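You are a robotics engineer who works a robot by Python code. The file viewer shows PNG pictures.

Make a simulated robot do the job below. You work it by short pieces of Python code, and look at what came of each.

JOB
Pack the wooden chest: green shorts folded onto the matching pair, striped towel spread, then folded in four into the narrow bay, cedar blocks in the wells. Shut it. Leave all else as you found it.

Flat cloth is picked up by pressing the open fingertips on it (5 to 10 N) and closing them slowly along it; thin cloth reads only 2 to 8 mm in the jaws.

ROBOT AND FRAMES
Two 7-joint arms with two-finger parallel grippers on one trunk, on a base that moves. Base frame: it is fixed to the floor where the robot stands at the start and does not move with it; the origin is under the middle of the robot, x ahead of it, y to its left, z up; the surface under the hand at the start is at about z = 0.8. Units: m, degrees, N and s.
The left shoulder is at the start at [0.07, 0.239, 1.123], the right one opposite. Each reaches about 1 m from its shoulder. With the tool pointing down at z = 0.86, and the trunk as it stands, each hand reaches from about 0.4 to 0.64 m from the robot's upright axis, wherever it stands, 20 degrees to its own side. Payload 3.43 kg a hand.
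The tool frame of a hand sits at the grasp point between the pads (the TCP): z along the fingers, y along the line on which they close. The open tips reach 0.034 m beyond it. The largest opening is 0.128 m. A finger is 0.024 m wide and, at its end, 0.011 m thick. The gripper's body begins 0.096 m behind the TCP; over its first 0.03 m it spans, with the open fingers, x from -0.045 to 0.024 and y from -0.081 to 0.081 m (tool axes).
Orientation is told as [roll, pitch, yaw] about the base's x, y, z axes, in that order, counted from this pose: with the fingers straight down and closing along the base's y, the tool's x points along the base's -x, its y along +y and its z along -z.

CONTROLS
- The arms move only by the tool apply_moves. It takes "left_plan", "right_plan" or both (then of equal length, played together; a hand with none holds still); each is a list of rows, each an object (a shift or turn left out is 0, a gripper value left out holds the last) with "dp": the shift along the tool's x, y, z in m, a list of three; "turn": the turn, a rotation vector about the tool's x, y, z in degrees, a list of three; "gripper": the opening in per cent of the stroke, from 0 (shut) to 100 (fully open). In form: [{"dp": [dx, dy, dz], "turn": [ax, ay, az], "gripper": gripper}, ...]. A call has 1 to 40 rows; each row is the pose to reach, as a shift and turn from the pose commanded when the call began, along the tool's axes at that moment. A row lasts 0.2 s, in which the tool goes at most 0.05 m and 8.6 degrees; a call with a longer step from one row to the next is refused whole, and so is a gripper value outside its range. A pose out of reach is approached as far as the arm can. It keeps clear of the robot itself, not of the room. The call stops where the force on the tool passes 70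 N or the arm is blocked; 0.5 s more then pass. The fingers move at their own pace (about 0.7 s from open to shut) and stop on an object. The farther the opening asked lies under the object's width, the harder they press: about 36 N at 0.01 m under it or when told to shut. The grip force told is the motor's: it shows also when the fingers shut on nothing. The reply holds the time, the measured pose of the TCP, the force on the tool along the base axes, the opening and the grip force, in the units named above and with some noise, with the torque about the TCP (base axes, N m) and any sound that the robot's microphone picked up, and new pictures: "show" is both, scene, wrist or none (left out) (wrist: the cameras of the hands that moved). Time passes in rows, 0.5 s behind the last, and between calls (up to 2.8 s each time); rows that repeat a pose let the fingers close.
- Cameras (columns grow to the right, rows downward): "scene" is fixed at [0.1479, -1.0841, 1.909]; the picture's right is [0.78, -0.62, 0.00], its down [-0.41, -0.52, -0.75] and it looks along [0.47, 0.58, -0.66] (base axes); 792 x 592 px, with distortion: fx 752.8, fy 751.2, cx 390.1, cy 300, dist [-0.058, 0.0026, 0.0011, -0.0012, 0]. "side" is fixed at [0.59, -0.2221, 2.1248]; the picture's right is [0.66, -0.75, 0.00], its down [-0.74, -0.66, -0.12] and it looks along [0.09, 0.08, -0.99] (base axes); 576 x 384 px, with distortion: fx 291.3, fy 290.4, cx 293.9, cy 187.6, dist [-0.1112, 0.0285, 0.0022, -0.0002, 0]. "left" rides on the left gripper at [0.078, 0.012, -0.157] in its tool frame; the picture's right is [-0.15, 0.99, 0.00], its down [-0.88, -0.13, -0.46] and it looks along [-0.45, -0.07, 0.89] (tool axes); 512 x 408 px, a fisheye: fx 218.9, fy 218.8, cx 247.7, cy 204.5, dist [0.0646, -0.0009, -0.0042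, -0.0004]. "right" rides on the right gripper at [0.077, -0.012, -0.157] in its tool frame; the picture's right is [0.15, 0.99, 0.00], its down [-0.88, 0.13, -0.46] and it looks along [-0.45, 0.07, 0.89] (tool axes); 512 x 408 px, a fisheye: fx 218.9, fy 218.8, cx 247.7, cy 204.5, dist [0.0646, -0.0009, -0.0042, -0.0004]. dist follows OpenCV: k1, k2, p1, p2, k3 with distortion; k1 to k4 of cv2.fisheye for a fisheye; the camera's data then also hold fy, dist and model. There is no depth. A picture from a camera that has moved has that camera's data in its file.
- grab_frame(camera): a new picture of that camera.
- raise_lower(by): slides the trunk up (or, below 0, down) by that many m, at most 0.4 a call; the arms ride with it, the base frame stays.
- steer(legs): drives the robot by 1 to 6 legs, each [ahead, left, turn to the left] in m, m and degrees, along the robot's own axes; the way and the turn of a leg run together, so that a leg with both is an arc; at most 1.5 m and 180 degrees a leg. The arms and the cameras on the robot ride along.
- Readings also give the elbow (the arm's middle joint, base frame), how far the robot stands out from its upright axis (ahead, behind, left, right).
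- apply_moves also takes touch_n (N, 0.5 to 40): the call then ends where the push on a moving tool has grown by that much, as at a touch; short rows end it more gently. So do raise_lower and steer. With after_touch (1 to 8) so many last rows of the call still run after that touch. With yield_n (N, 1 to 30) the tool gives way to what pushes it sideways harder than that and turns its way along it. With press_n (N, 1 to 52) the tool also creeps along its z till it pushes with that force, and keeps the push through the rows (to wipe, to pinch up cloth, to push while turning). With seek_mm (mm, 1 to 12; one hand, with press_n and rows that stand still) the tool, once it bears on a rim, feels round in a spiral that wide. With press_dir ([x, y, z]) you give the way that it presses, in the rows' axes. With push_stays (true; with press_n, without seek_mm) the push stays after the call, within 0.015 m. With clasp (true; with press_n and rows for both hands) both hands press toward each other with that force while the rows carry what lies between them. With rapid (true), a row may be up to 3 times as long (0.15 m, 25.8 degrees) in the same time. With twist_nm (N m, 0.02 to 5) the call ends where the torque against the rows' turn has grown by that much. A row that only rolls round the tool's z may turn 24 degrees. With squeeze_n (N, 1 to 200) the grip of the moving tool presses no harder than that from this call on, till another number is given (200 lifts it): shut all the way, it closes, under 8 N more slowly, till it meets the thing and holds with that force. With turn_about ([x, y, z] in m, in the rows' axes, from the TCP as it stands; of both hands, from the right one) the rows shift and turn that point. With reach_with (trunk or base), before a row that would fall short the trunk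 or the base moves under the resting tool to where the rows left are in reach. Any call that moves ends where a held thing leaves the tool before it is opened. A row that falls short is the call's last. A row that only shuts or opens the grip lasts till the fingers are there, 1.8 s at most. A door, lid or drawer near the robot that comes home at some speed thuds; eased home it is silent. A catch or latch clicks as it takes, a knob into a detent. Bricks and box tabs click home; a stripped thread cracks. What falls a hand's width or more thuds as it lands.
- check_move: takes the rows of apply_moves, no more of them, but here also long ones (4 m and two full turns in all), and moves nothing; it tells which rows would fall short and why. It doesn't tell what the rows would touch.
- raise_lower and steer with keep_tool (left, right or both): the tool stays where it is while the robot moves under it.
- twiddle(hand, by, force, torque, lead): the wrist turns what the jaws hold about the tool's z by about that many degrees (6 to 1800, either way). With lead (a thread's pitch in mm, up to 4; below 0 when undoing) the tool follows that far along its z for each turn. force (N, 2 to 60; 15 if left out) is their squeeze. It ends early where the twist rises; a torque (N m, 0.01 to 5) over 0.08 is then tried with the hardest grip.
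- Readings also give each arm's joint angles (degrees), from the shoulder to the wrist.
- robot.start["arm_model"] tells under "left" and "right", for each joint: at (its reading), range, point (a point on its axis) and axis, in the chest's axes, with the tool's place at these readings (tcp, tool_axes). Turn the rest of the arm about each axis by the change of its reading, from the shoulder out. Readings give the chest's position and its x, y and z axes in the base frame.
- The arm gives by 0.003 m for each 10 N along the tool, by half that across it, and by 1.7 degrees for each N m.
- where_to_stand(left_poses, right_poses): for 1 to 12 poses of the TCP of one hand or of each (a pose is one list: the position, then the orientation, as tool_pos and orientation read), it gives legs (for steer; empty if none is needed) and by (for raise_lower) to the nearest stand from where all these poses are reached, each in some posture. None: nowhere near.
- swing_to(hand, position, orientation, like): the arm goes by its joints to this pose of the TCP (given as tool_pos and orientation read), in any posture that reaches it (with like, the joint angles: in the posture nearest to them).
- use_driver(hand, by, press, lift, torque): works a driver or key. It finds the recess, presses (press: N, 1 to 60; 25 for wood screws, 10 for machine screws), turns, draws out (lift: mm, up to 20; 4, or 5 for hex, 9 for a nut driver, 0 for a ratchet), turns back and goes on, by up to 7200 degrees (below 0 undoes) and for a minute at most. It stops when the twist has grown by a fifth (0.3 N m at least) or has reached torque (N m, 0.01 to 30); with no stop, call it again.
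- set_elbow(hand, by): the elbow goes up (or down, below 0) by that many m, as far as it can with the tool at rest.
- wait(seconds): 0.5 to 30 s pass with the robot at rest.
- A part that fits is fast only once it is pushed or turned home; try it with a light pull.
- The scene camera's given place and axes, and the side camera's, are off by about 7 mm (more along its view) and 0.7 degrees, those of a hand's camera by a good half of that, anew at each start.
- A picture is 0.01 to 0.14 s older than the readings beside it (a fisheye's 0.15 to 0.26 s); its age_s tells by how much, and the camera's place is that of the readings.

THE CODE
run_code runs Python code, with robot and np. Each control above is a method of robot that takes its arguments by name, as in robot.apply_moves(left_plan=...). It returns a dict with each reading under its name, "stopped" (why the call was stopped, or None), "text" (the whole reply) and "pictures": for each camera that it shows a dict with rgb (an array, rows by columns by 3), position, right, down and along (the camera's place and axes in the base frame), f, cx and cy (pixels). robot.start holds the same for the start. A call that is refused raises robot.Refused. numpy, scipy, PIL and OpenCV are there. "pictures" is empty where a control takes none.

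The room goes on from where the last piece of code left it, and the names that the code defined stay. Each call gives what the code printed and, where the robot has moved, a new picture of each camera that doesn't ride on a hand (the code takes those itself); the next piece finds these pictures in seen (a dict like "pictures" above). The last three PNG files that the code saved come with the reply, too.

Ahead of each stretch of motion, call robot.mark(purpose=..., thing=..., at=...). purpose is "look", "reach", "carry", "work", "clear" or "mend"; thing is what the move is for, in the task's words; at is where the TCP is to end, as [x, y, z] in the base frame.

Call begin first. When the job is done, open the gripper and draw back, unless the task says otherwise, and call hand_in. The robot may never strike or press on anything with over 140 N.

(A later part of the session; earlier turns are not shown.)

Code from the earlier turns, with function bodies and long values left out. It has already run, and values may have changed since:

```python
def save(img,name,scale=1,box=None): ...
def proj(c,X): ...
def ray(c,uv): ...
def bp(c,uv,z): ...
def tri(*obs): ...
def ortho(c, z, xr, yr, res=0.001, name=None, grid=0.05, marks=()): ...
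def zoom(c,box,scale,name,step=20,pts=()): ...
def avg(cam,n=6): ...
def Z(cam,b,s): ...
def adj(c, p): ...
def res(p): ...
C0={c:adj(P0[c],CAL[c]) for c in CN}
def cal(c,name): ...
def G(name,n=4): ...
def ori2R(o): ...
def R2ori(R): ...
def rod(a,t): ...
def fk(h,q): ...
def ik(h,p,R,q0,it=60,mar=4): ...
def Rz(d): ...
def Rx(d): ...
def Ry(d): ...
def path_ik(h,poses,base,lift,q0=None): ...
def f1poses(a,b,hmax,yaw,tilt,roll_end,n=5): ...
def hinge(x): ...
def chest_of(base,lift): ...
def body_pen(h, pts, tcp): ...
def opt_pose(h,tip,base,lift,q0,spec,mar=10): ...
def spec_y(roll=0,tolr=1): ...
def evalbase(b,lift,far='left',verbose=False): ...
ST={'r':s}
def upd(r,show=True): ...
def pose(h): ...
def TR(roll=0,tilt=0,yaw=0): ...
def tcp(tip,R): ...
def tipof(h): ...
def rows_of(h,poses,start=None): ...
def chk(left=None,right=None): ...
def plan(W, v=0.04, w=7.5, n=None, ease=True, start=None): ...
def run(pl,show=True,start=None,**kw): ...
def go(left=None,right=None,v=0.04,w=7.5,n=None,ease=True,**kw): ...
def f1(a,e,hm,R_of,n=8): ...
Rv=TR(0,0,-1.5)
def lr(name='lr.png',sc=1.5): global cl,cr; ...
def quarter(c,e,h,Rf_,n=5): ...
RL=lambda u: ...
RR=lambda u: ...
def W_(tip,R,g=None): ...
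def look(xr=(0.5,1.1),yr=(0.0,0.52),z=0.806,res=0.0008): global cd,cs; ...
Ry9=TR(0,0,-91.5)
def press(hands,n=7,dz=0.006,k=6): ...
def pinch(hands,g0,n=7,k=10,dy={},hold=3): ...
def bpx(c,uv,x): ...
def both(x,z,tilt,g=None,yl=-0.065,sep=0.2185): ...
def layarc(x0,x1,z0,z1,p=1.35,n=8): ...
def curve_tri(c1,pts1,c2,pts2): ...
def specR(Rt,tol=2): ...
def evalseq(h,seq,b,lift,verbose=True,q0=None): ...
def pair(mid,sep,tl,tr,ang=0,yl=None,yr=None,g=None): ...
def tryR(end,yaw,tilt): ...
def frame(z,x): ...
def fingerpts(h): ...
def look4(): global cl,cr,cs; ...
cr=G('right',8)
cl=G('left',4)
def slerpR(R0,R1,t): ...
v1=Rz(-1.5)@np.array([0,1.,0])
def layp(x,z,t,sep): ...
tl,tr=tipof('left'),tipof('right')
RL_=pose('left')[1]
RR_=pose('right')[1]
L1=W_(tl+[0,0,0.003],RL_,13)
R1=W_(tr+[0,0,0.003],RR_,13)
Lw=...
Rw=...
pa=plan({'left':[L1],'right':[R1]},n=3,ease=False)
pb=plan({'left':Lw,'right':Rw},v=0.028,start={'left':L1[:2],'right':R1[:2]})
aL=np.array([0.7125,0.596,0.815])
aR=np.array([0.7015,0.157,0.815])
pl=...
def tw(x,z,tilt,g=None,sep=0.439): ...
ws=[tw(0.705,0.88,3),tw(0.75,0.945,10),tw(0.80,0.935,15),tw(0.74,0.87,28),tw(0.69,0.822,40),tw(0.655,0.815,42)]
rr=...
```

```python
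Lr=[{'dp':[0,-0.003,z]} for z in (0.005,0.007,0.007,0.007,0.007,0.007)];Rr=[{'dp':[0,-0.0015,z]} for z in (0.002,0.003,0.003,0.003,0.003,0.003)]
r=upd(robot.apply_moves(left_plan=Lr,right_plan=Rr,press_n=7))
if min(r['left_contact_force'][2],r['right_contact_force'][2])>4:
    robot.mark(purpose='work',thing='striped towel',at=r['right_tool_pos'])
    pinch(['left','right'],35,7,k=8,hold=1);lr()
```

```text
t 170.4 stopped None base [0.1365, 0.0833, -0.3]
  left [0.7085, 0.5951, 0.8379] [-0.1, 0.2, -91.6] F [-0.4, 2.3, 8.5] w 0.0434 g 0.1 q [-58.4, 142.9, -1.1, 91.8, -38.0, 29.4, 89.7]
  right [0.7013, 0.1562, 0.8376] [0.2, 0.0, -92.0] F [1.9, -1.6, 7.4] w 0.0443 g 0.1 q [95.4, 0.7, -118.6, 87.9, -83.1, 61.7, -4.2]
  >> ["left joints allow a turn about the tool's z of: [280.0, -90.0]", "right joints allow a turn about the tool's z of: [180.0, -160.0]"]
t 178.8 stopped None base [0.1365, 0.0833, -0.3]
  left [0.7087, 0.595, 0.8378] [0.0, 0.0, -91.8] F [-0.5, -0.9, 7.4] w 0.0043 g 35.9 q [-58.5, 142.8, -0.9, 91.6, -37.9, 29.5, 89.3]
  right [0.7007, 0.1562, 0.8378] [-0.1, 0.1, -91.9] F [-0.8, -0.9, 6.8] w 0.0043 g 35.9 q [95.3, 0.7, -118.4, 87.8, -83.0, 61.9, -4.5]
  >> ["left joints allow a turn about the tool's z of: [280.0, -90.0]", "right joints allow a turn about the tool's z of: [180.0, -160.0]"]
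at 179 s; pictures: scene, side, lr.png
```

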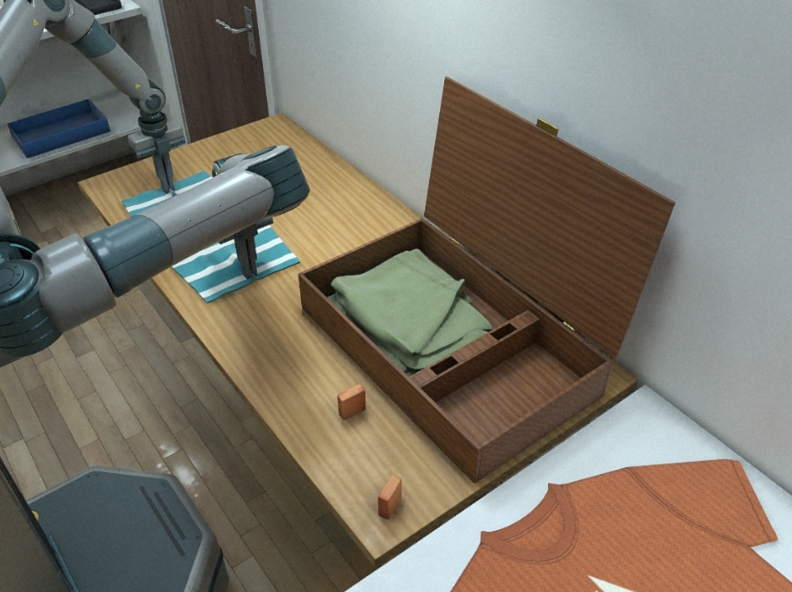

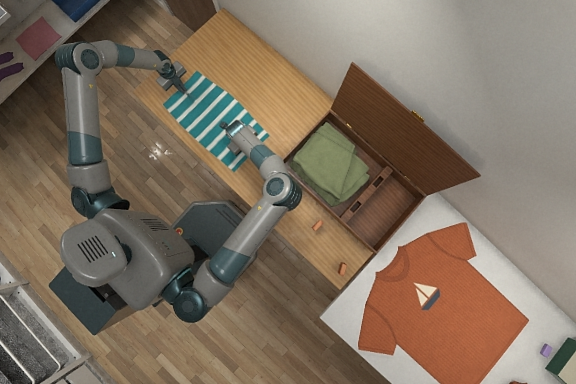

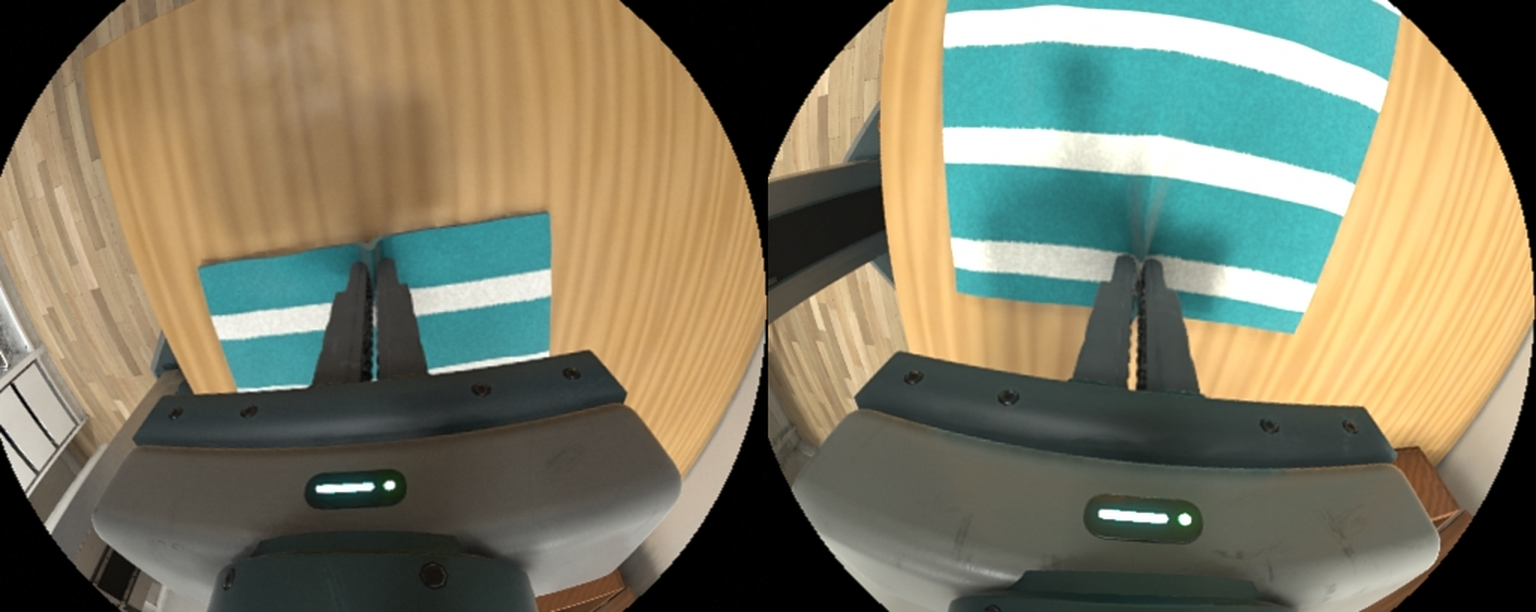

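```python
ws=[tw(0.701,0.86,0,sep=0.441),tw(0.712,0.935,4,sep=0.443),tw(0.755,0.968,8,sep=0.443),tw(0.785,0.965,10,sep=0.443)]
pl=plan({'left':[w[0] for w in ws],'right':[w[1] for w in ws]},v=0.02)
rr=chk(pl['left'],pl['right'])
if 'every row' in rr['text']:
    robot.mark(purpose='work',thing='striped towel',at=ws[-1][1][0].tolist())
    run(pl);lr();cs=G('scene');cd=G('side');zoom(cs,(120,100,360,320),4,'z1.png');zoom(cd,(140,20,300,180),6,'z2.png')
```

```text
every row is in reach
t 182.1 stopped None base [0.1365, 0.0833, -0.3]
  left [0.7906, 0.5977, 0.9954] [9.8, 0.1, -91.4] F [-0.3, -1.3, -0.6] w 0.0043 g 35.8 q [-45.0, 137.0, 10.5, 86.4, -49.0, 45.0, 96.2]
  right [0.7783, 0.1544, 0.9955] [10.2, 0.2, -91.3] F [1.0, -0.1, -0.7] w 0.0043 g 36.3 q [107.6, 2.7, -111.7, 84.5, -80.2, 69.4, -10.4]
  >> ["left joints allow a turn about the tool's z of: [280.0, -90.0]", "right joints allow a turn about the tool's z of: [200.0, -160.0]"]
at 183 s; pictures: scene, side, lr.png, z1.png, z2.png
```

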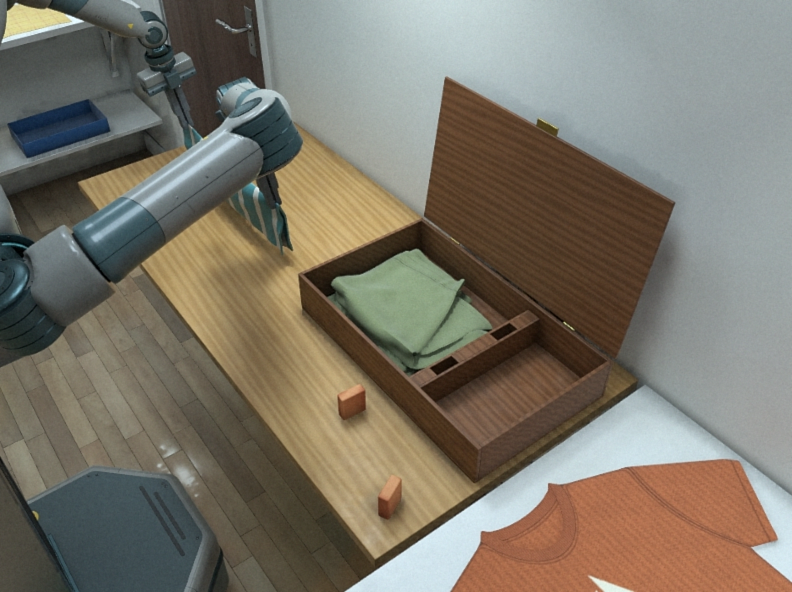

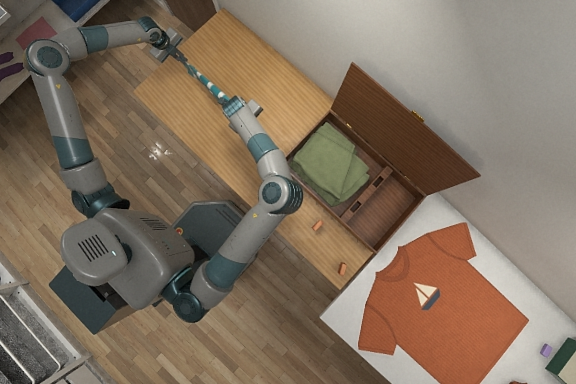

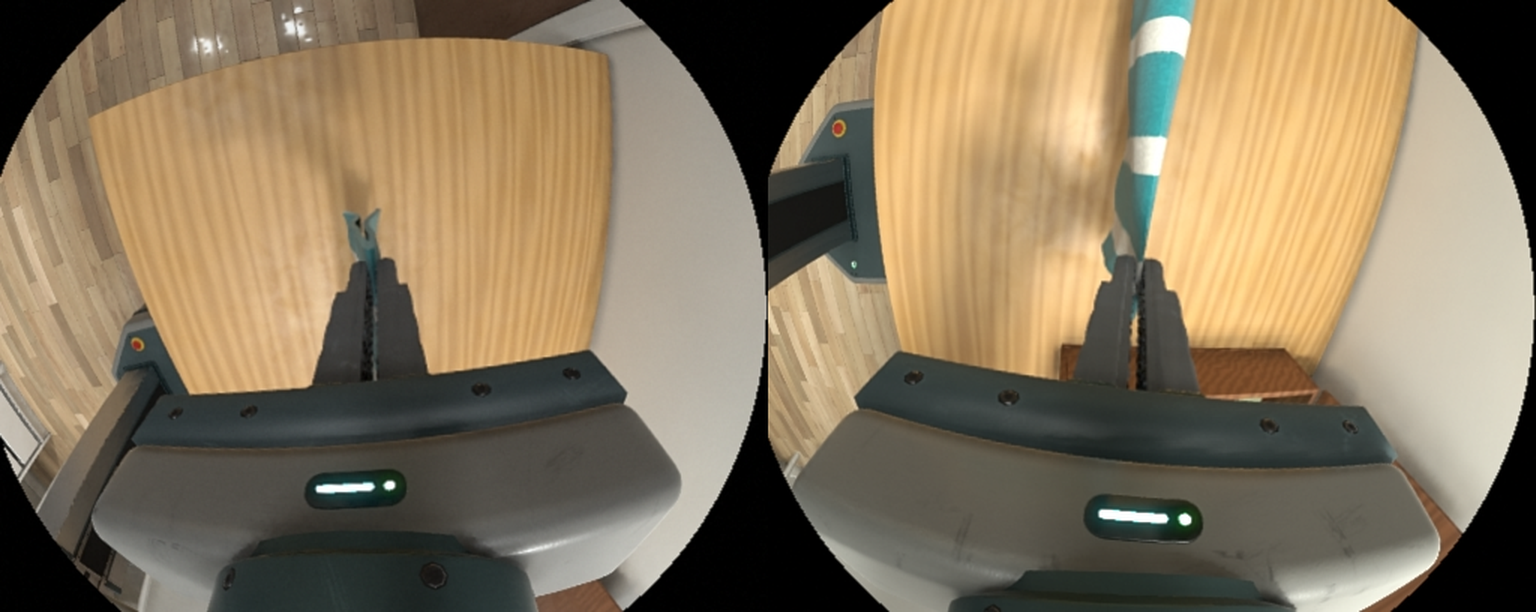

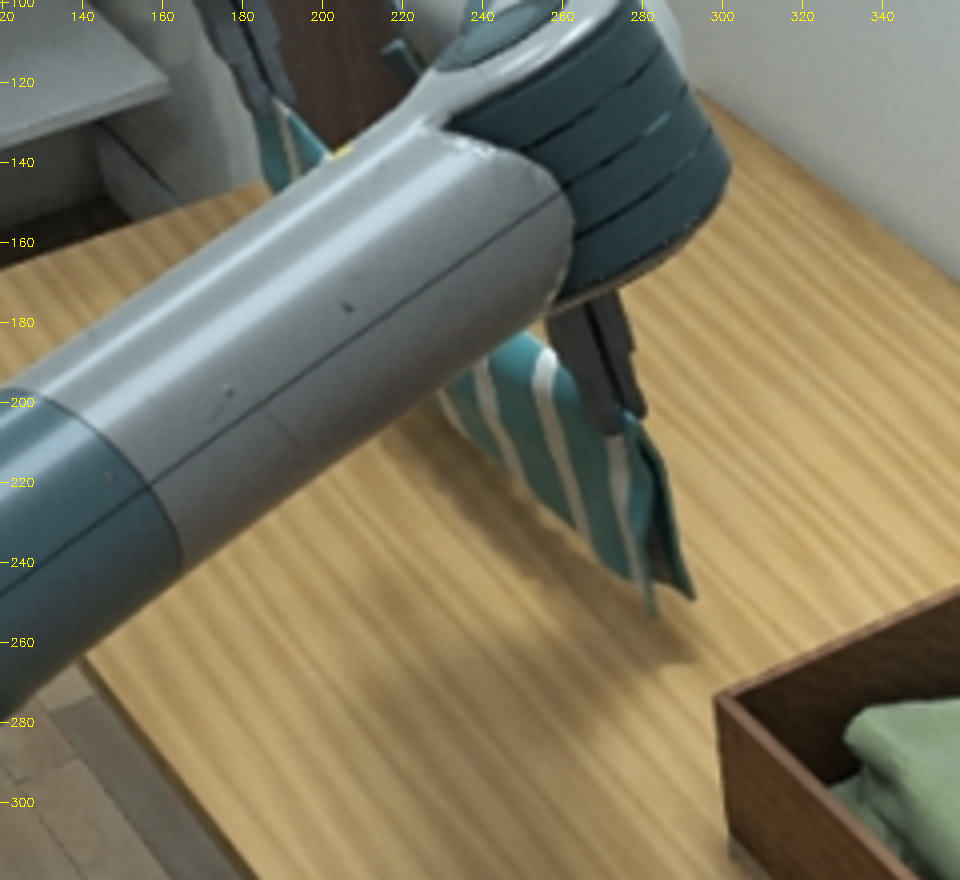

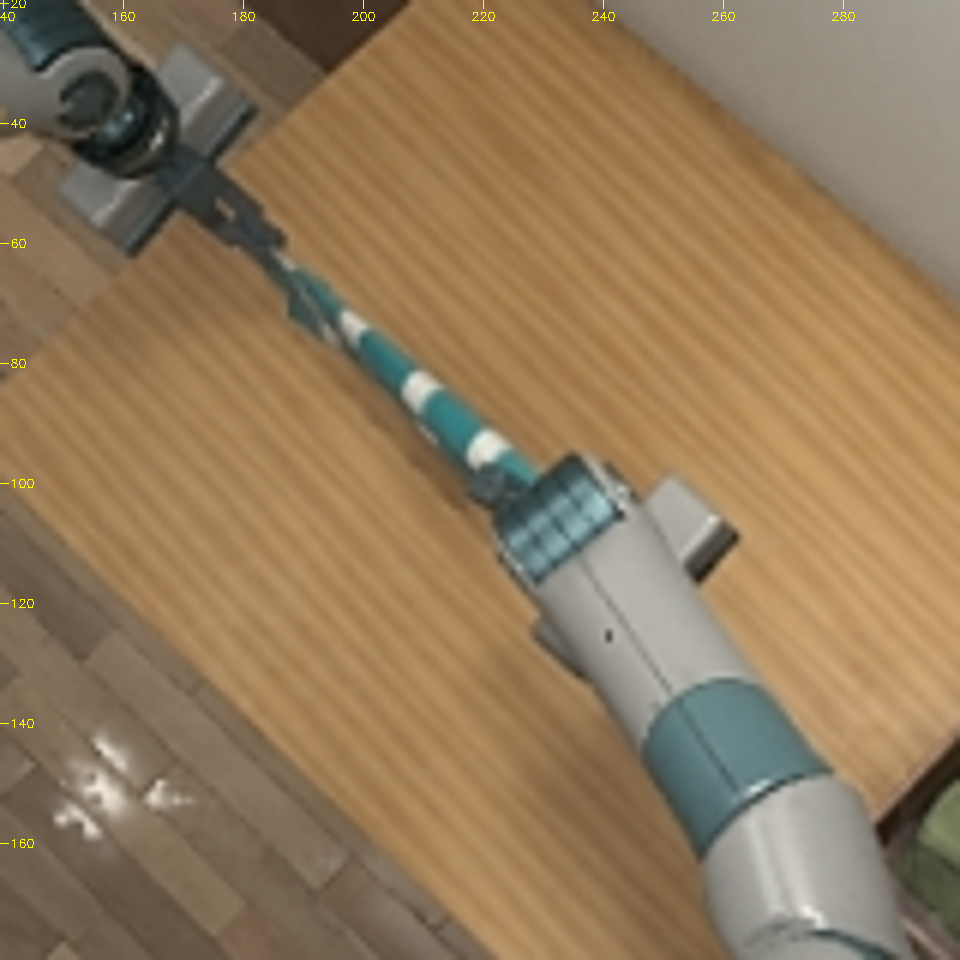

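```python
S_=0.442
ws=[tw(0.795,0.942,13,sep=S_),tw(0.775,0.92,18,sep=S_),tw(0.742,0.895,26,sep=S_),tw(0.705,0.848,36,sep=S_),tw(0.678,0.822,42,sep=S_),tw(0.648,0.816,43,sep=S_)]
pl=plan({'left':[w[0] for w in ws],'right':[w[1] for w in ws]},v=0.018,w=5)
rr=chk(pl['left'],pl['right'])
if 'every row' in rr['text']:
    robot.mark(purpose='work',thing='striped towel',at=ws[-1][1][0].tolist())
    run(pl);look((0.55,0.85),(0.05,0.7),0.806,0.0009)
```

```text
every row is in reach
t 188.4 stopped None base [0.1365, 0.0833, -0.3]
  left [0.6371, 0.6015, 0.8401] [42.9, 1.1, -91.1] F [-0.3, -4.0, -0.8] w 0.004 g 36.2 q [-49.9, 127.8, -19.1, 123.1, -33.9, -40.6, 64.3]
  right [0.6252, 0.1588, 0.8409] [42.9, 1.0, -91.0] F [3.3, -2.7, 0.6] w 0.004 g 35.6 q [93.2, -9.0, -126.4, 119.4, -137.7, 88.9, 53.2]
  >> ["left joints allow a turn about the tool's z of: [260.0, -180.0]", "right joints allow a turn about the tool's z of: [160.0, -70.0]"]
at 188 s; pictures: scene, side, lr.png, o.png
```

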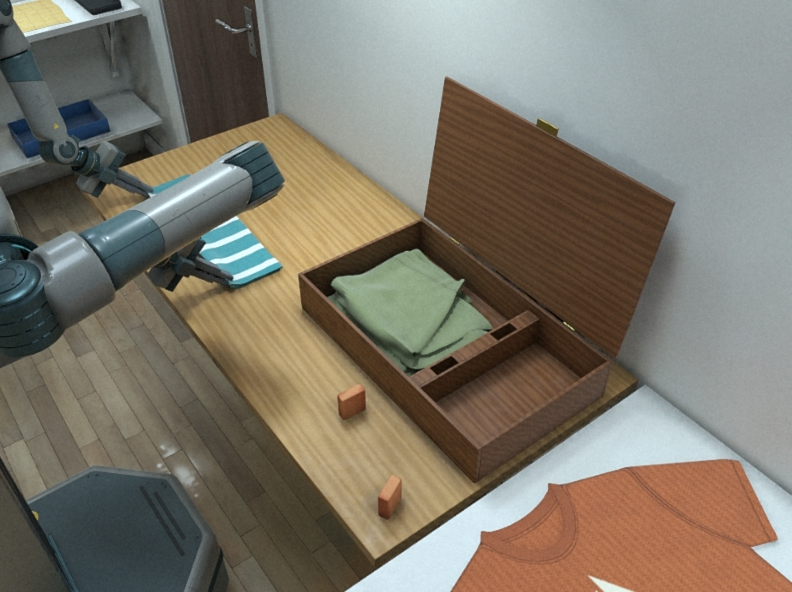

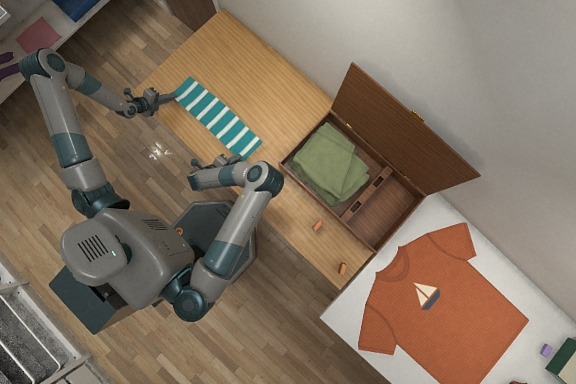

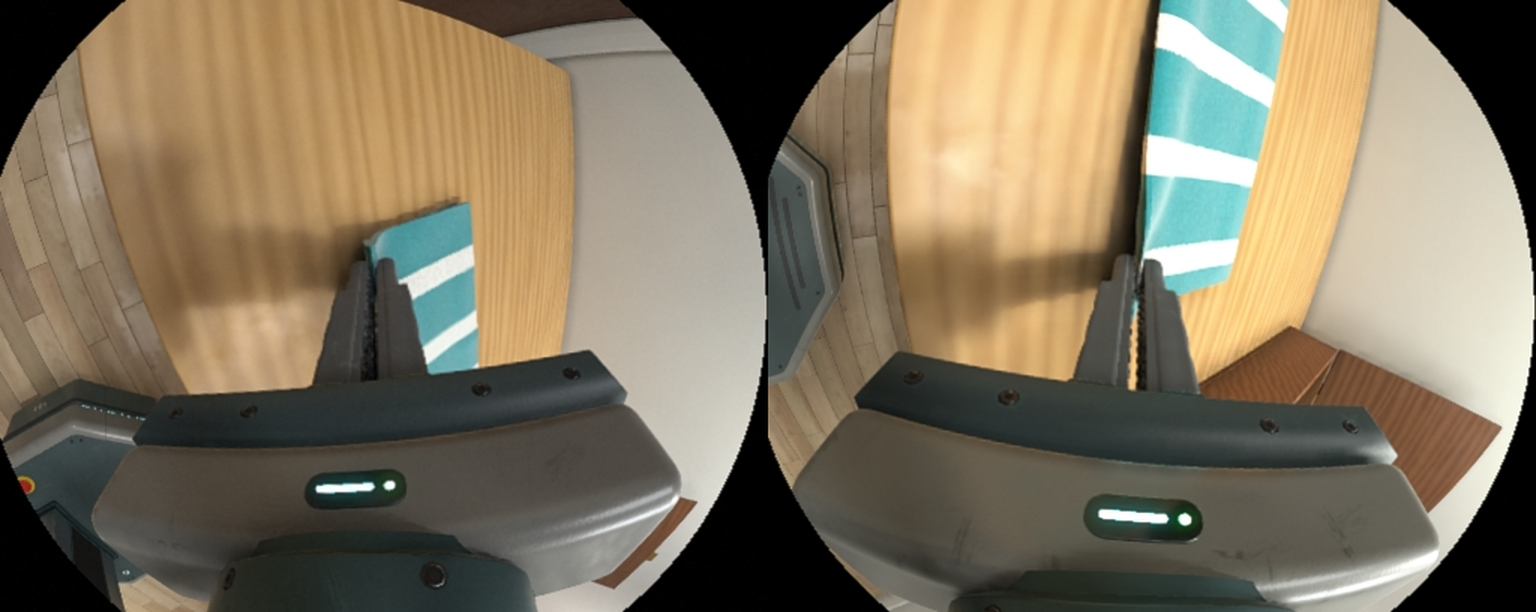

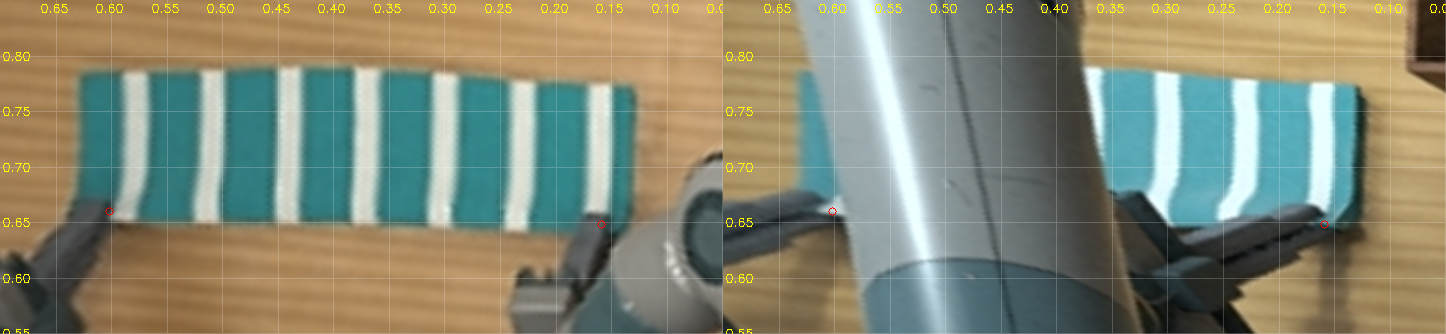

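```python
tl,tr=tipof('left'),tipof('right');RL_=pose('left')[1];RR_=pose('right')[1]
L1=W_(tl+[0,0,0.004],RL_,15);R1=W_(tr+[0,0,0.004],RR_,15)
Lw=[W_(tl+[-0.03,0.0,0.014],RL_,15),W_(tl+[-0.035,0.0,0.06],Rz(-1.5)@TR(0,32,-90),15),W_([0.66,0.57,0.96],Rz(-1.5)@TR(0,12,-85),50),W_([0.665,0.565,0.965],Rz(-1.5)@TR(0,11,-85),50)]
Rw=[W_(tr+[-0.03,0.0,0.014],RR_,15),W_(tr+[-0.035,-0.01,0.06],Rz(-1.5)@TR(0,30,-90),15),W_([0.60,0.02,0.97],TR(0,8,-70),30),W_([0.56,-0.2,1.0],TR(0,0,-25),35)]
pa=plan({'left':[L1],'right':[R1]},n=3,ease=False)
pb=plan({'left':Lw,'right':Rw},v=0.032,start={'left':L1[:2],'right':R1[:2]})
pl={h:[(p,R,15) for p,R,g in pa[h]]+[(p,R,max(15,g)) for p,R,g in pb[h]] for h in pa}
rr=chk(pl['left'],pl['right'])
if 'every row' in rr['text']:
    robot.mark(purpose='clear',thing='striped towel',at=Rw[-1][0].tolist())
    run(pl);look((0.55,0.85),(0.05,0.7),0.806,0.0009);print(ST['r']['left_elbow'])
```

```text
every row is in reach
t 194.1 stopped None base [0.1365, 0.0833, -0.3]
  left [0.6574, 0.5652, 0.9986] [10.8, -0.9, -86.5] F [0.0, -1.1, -0.2] w 0.0635 g 0.1 q [-26.0, 136.6, -7.2, 114.9, -62.1, 31.9, 116.7]
  right [0.5593, -0.2001, 1.0325] [0.2, 0.1, -25.3] F [-0.1, -0.2, -0.8] w 0.044 g 0.1 q [114.4, 59.2, -107.4, 135.4, -78.7, 83.8, -81.5]
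  >> ["left joints allow a turn about the tool's z of: [300.0, -70.0]", "right joints allow a turn about the tool's z of: [260.0, -90.0]"]
[0.373, 0.616, 1.469]
at 194 s; pictures: scene, side, lr.png, o.png
```

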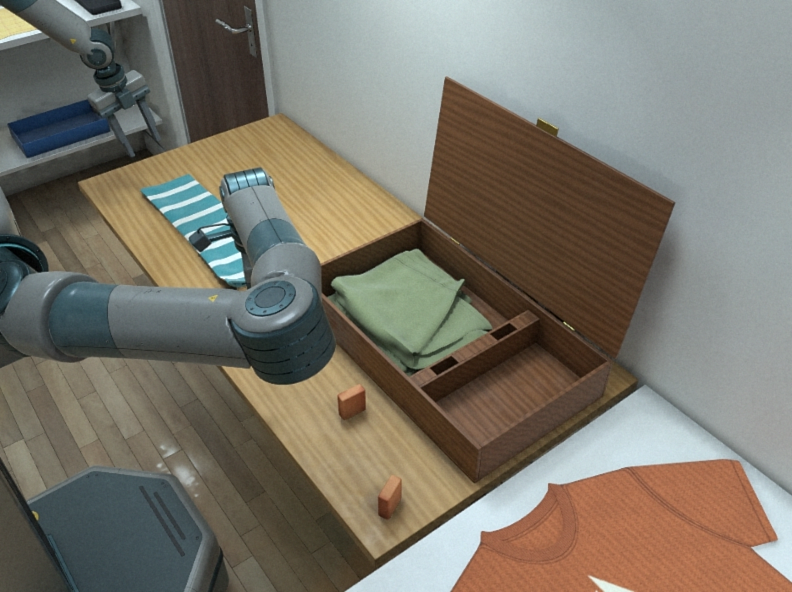

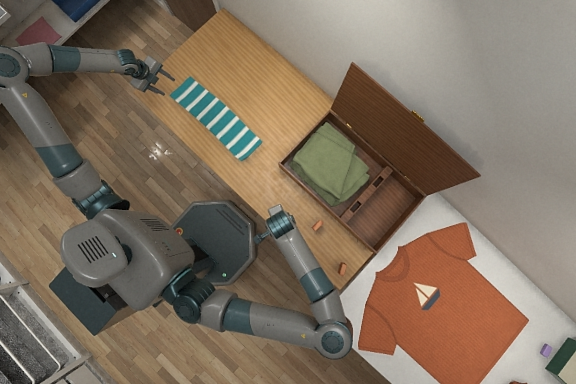

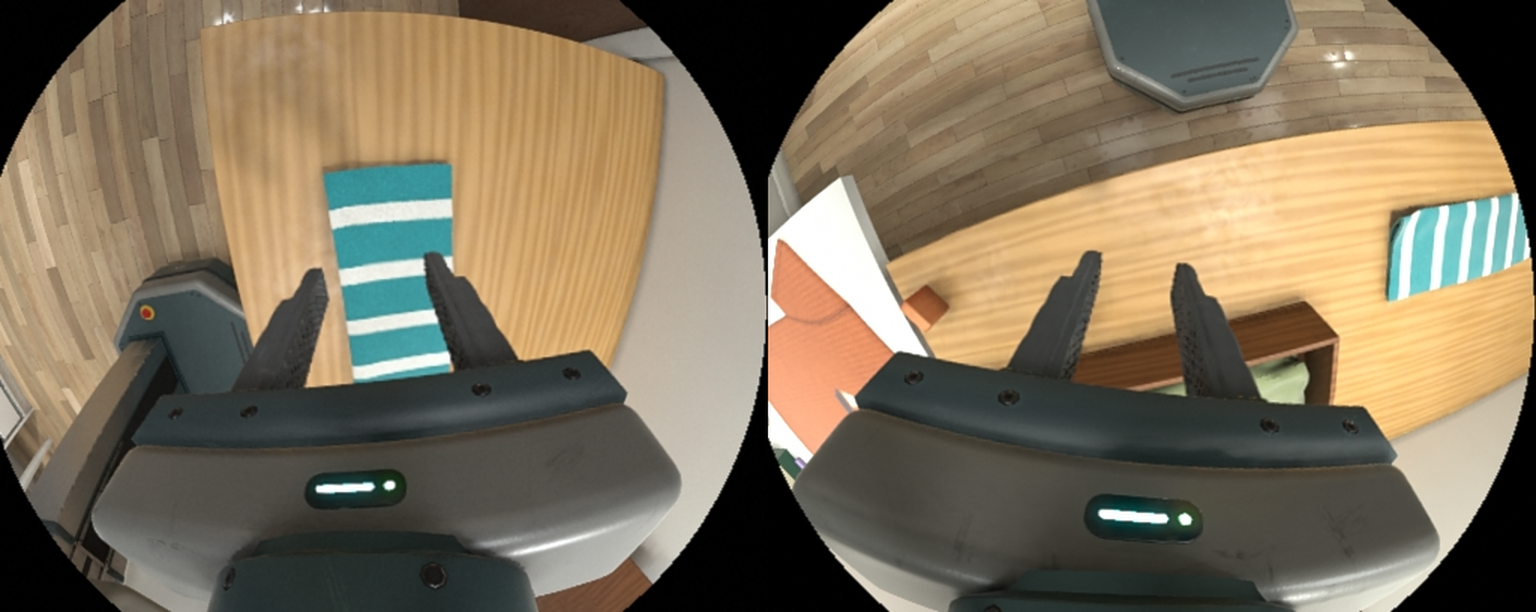

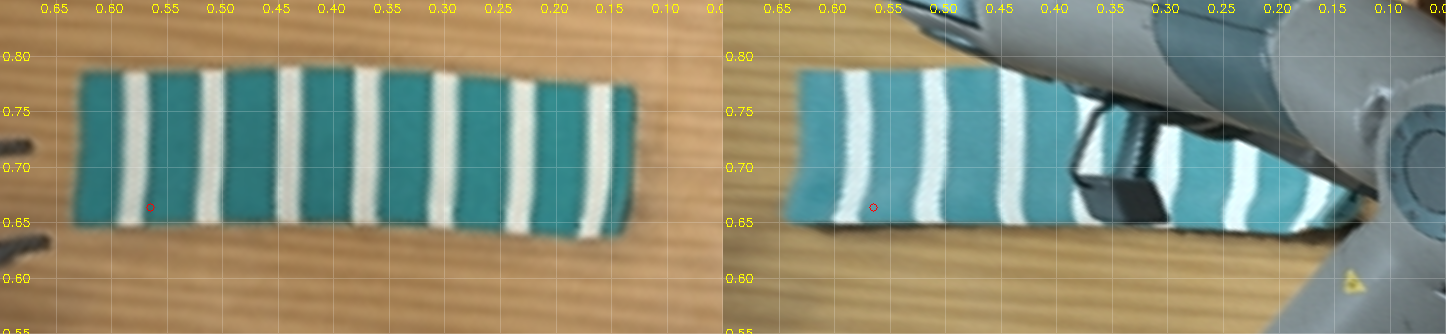

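```python
qL=np.array([80,20,-98,90,80,-80,50.])
c,qP,_,_=opt_pose('left',np.array([0.715,0.385,0.90]),(0.1365,0.0833,0),0.09,qL,specR(Rv),mar=10);print(c,qP)
seq=[([0.9,-0.485,1.16],TR(0,12,-91.5)),([1.02,-0.489,1.05],TR(0,22,-91.5)),([0.8,-0.483,0.82],TR(0,16,-91.5))]
for b in [(0.27,-0.29,0),(0.27,-0.27,-10),(0.29,-0.25,-15),(0.27,-0.22,-20),(0.27,-0.15,-25)]:
    print(b,evalseq('left',seq,b,0.09,q0=qL))
print('bed',[bp(C0['side'],uv,z).round(3) for uv in [(322,318),(352,283),(400,384)] for z in (0.6,0.75)])
print(tri((C0['side'],(321.5,318)),(cr,(54,118))))
zoom(cr,(0,90,140,260),6,'z1.png',10)
```

```text
0.0330348010683198 [ 87.717   52.1863 -94.0038 106.9362  87.1909 -84.9769  53.4136]
left [ 0.9  -0.48  1.16] 0.2 [108. -13. -82.  60.  92. -98. -18.] [ 0.73 -0.18  1.35]
left [ 1.02 -0.49  1.05] 0.0 [ 99. -16. -90.  47.  78. -83. -28.] [ 0.74 -0.2   1.27]
left [ 0.8  -0.48  0.82] 0.1 [  81.   -9. -101.   89.   65.  -84.   11.] [ 0.75 -0.15  1.14]
(0.27, -0.29, 0) 0.3040004179916423
left [ 0.9  -0.48  1.16] 0.1 [ 108.   -2.  -84.   69.   93. -100.  -11.] [ 0.77 -0.16  1.35]
left [ 1.02 -0.49  1.05] 0.0 [ 99.  -4. -93.  58.  79. -85. -19.] [ 0.78 -0.18  1.28]
left [ 0.8  -0.48  0.82] 0.1 [  82.   -1. -101.   95.   65.  -84.   18.] [ 0.79 -0.16  1.15]
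(0.27, -0.27, -10) 0.2247480139666802
left [ 0.9  -0.48  1.16] 0.1 [ 108.    2.  -84.   75.   94. -101.   -4.] [ 0.81 -0.16  1.35]
left [ 1.02 -0.49  1.05] 0.0 [100.   2. -93.  66.  79. -87. -12.] [ 0.82 -0.16  1.29]
left [ 0.8  -0.48  0.82] 0.1 [  81.    2. -101.   98.   65.  -86.   23.] [ 0.82 -0.17  1.15]
(0.29, -0.25, -15) 0.19098547018216477
left [ 0.9  -0.48  1.16] 0.1 [ 108.    5.  -85.   71.   93. -101.   -6.] [ 0.8  -0.16  1.35]
left [ 1.02 -0.49  1.05] 0.0 [100.   4. -94.  62.  79. -87. -14.] [ 0.82 -0.17  1.28]
left [ 0.8  -0.48  0.82] 0.1 [  82.    4. -101.   94.   66.  -85.   22.] [ 0.82 -0.16  1.15]
(0.27, -0.22, -20) 0.1952823644316229
left [ 0.9  -0.48  1.16] 0.1 [ 108.    1.  -86.   61.   92. -101.   -7.] [ 0.79 -0.16  1.35]
left [ 1.02 -0.49  1.05] 0.0 [ 99.   0. -95.  51.  79. -87. -15.] [ 0.81 -0.17  1.28]
left [ 0.8  -0.48  0.82] 0.1 [  82.    1. -101.   85.   68.  -84.   21.] [ 0.81 -0.16  1.15]
(0.27, -0.15, -25) 0.21341007696024716
bed [array([ 0.316, -0.662,  0.6  ]), array([ 0.343, -0.619,  0.75 ]), array([ 0.551, -0.662,  0.6  ]), array([ 0.555, -0.618,  0.75 ]), array([ 0.321, -1.197,  0.6  ]), array([ 0.348, -1.101,  0.75 ])]
(array([ 0.3437, -0.6157,  0.7543]), [array([ 0.2, -0.2]), array([-0.2, -0.5])])
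at 194 s; pictures: z1.png
```

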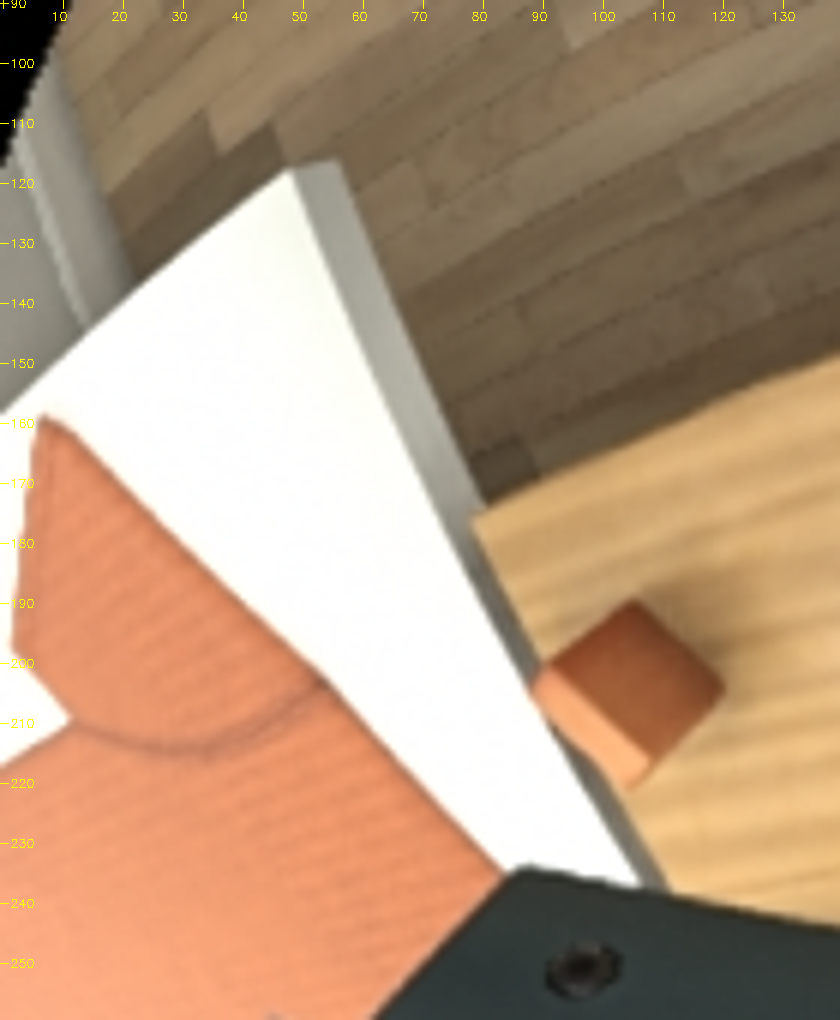

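```python
aM=np.array([0.715,0.385,0.90])
robot.mark(purpose='reach',thing='striped towel',at=[0.715,0.385,0.84])
upd(robot.swing_to(hand='left',position=tcp(aM,Rv).tolist(),orientation=R2ori(Rv).tolist(),like=qP.tolist()))
cl=G('left',4);ortho(cl,0.807,(0.6,0.82),(0.08,0.68),0.0005,'o1.png',marks=[tipof('left')])
```

```text
t 200.6 stopped None base [0.1365, 0.0833, -0.3]
  left [0.7143, 0.3845, 0.9343] [0.0, -0.3, -1.5] F [-0.1, -0.2, -0.7] w 0.0635 g 0.1 q [86.2, 53.4, -89.8, 108.1, 86.6, -87.7, 53.7]
  right [0.559, -0.2003, 1.0326] [0.2, 0.1, -25.3] F [1.0, -0.7, -0.9] w 0.044 g 0.1 q [114.6, 59.3, -107.3, 135.5, -78.5, 83.9, -81.4]
at 201 s; pictures: scene, side, o1.png
```

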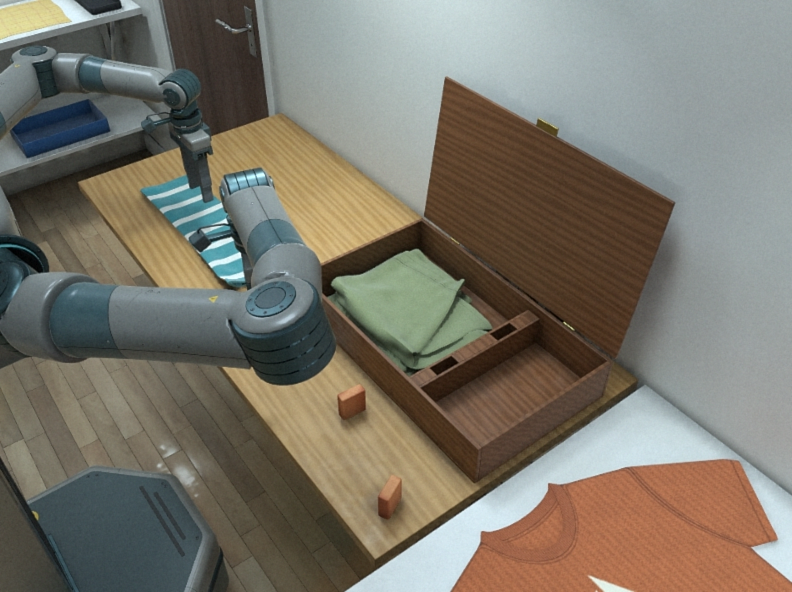

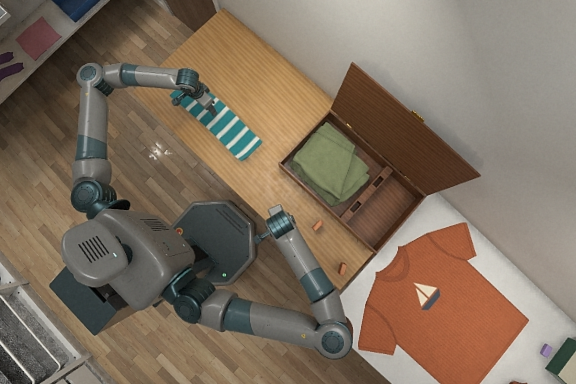

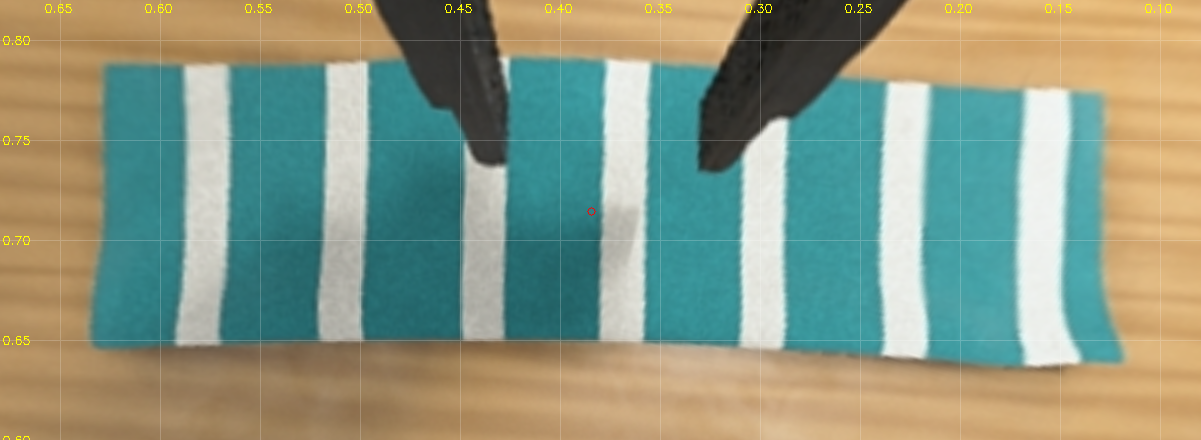

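```python
go(left=[W_([0.716,0.3815,0.817],Rv,50)],v=0.03)
r=press(['left'],8,dz=0.007)
if r['left_contact_force'][2]>4:
    robot.mark(purpose='work',thing='striped towel',at=r['left_tool_pos'])
    pinch(['left'],50,8,k=9,hold=1);cl=G('left',4);save(cl['rgb'],'l.png',2)
```

```text
t 202.2 stopped None base [0.1365, 0.0833, -0.3]
  left [0.7164, 0.3819, 0.8513] [0.3, 0.2, -1.4] F [-0.2, 0.0, 0.9] w 0.0635 g 0.0 q [79.3, 51.5, -93.1, 104.9, 80.4, -80.9, 53.3]
  right [0.559, -0.2003, 1.0326] [0.2, 0.1, -25.3] F [0.9, -0.6, -0.7] w 0.044 g 0.1 q [114.5, 59.3, -107.3, 135.6, -78.6, 83.9, -81.4]
  >> ["left joints allow a turn about the tool's z of: [220.0, -120.0]"]
t 203.6 stopped None base [0.1365, 0.0833, -0.3]
  left [0.7163, 0.382, 0.8411] [-0.1, 0.3, -1.5] F [-1.2, -0.1, 6.8] w 0.0635 g 0.0 q [78.2, 51.4, -93.2, 104.0, 80.0, -79.8, 52.7]
  right [0.5587, -0.2006, 1.0325] [0.2, 0.1, -25.3] F [0.7, -0.7, -0.6] w 0.044 g 0.1 q [114.5, 59.3, -107.4, 135.5, -78.6, 83.8, -81.4]
  >> ["left joints allow a turn about the tool's z of: [220.0, -120.0]"]
t 206.2 stopped None base [0.1365, 0.0833, -0.3]
  left [0.7169, 0.3825, 0.8412] [0.0, -0.1, -1.4] F [0.3, 3.4, 9.1] w 0.0115 g 36.2 q [78.1, 51.4, -93.0, 104.2, 79.5, -79.9, 53.0]
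  right [0.5587, -0.2004, 1.0327] [0.2, 0.1, -25.3] F [1.0, -0.7, -0.7] w 0.044 g 0.1 q [114.5, 59.3, -107.4, 135.5, -78.6, 83.8, -81.4]
  >> ["left joints allow a turn about the tool's z of: [220.0, -120.0]"]
at 206 s; pictures: scene, side, l.png
```

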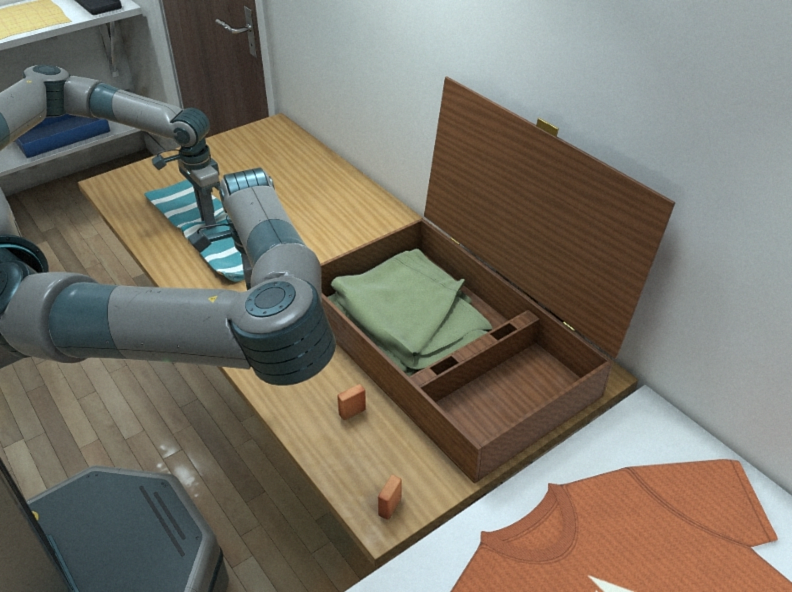

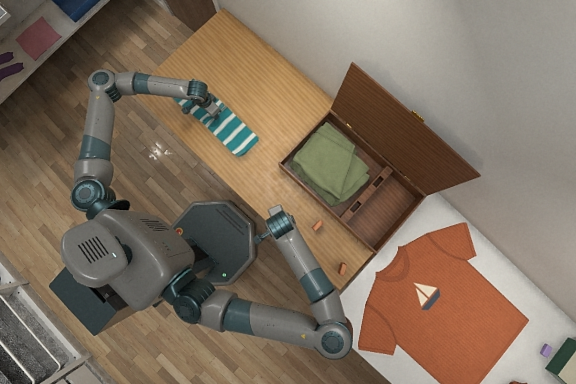

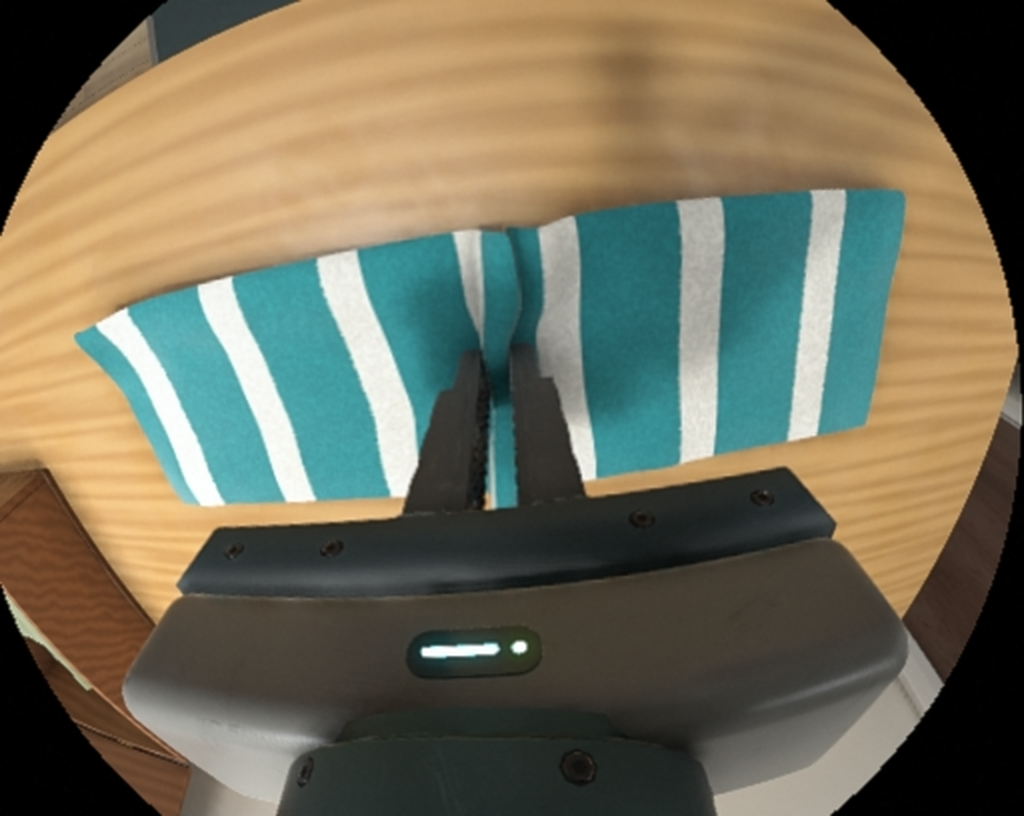

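```python
t0_=tipof('left')
pl=plan({'left':[W_([t0_[0],t0_[1],0.93],Rv),W_([t0_[0],t0_[1]-0.003,1.045],Rv),W_([0.735,0.33,1.13],TR(0,3,-25)),W_([0.78,0.14,1.168],TR(0,8,-65)),W_([0.803,-0.02,1.168],Rz(11.7)@TR(0,10,-91.5))]},v=0.026,w=6)
print(len(pl['left']));rr=chk(pl['left'])
if 'every row' in rr['text']:
    robot.mark(purpose='carry',thing='striped towel',at=[0.87,-0.485,1.2])
    run(pl);cl=G('left',2);cs=G('scene');cr=G('right');zoom(cs,(230,80,430,320),4,'z1.png');save(np.hstack([cl['rgb'],cr['rgb']]),'lr.png',1.5)
```

```text
29
every row is in reach
t 213.5 stopped None base [0.1365, 0.0833, -0.3]
  left [0.7985, -0.0219, 1.1975] [9.5, 0.2, -79.9] F [-0.1, -1.0, -0.8] w 0.0084 g 26.6 q [110.2, -2.3, -85.9, 63.5, 97.3, -99.6, -13.1]
  right [0.5591, -0.2013, 1.0323] [0.2, 0.2, -25.3] F [0.7, -0.2, -0.9] w 0.044 g 0.1 q [114.5, 59.2, -107.4, 135.7, -78.7, 83.8, -81.1]
  >> ["left joints allow a turn about the tool's z of: [150.0, -190.0]"]
at 214 s; pictures: scene, side, z1.png, lr.png
```

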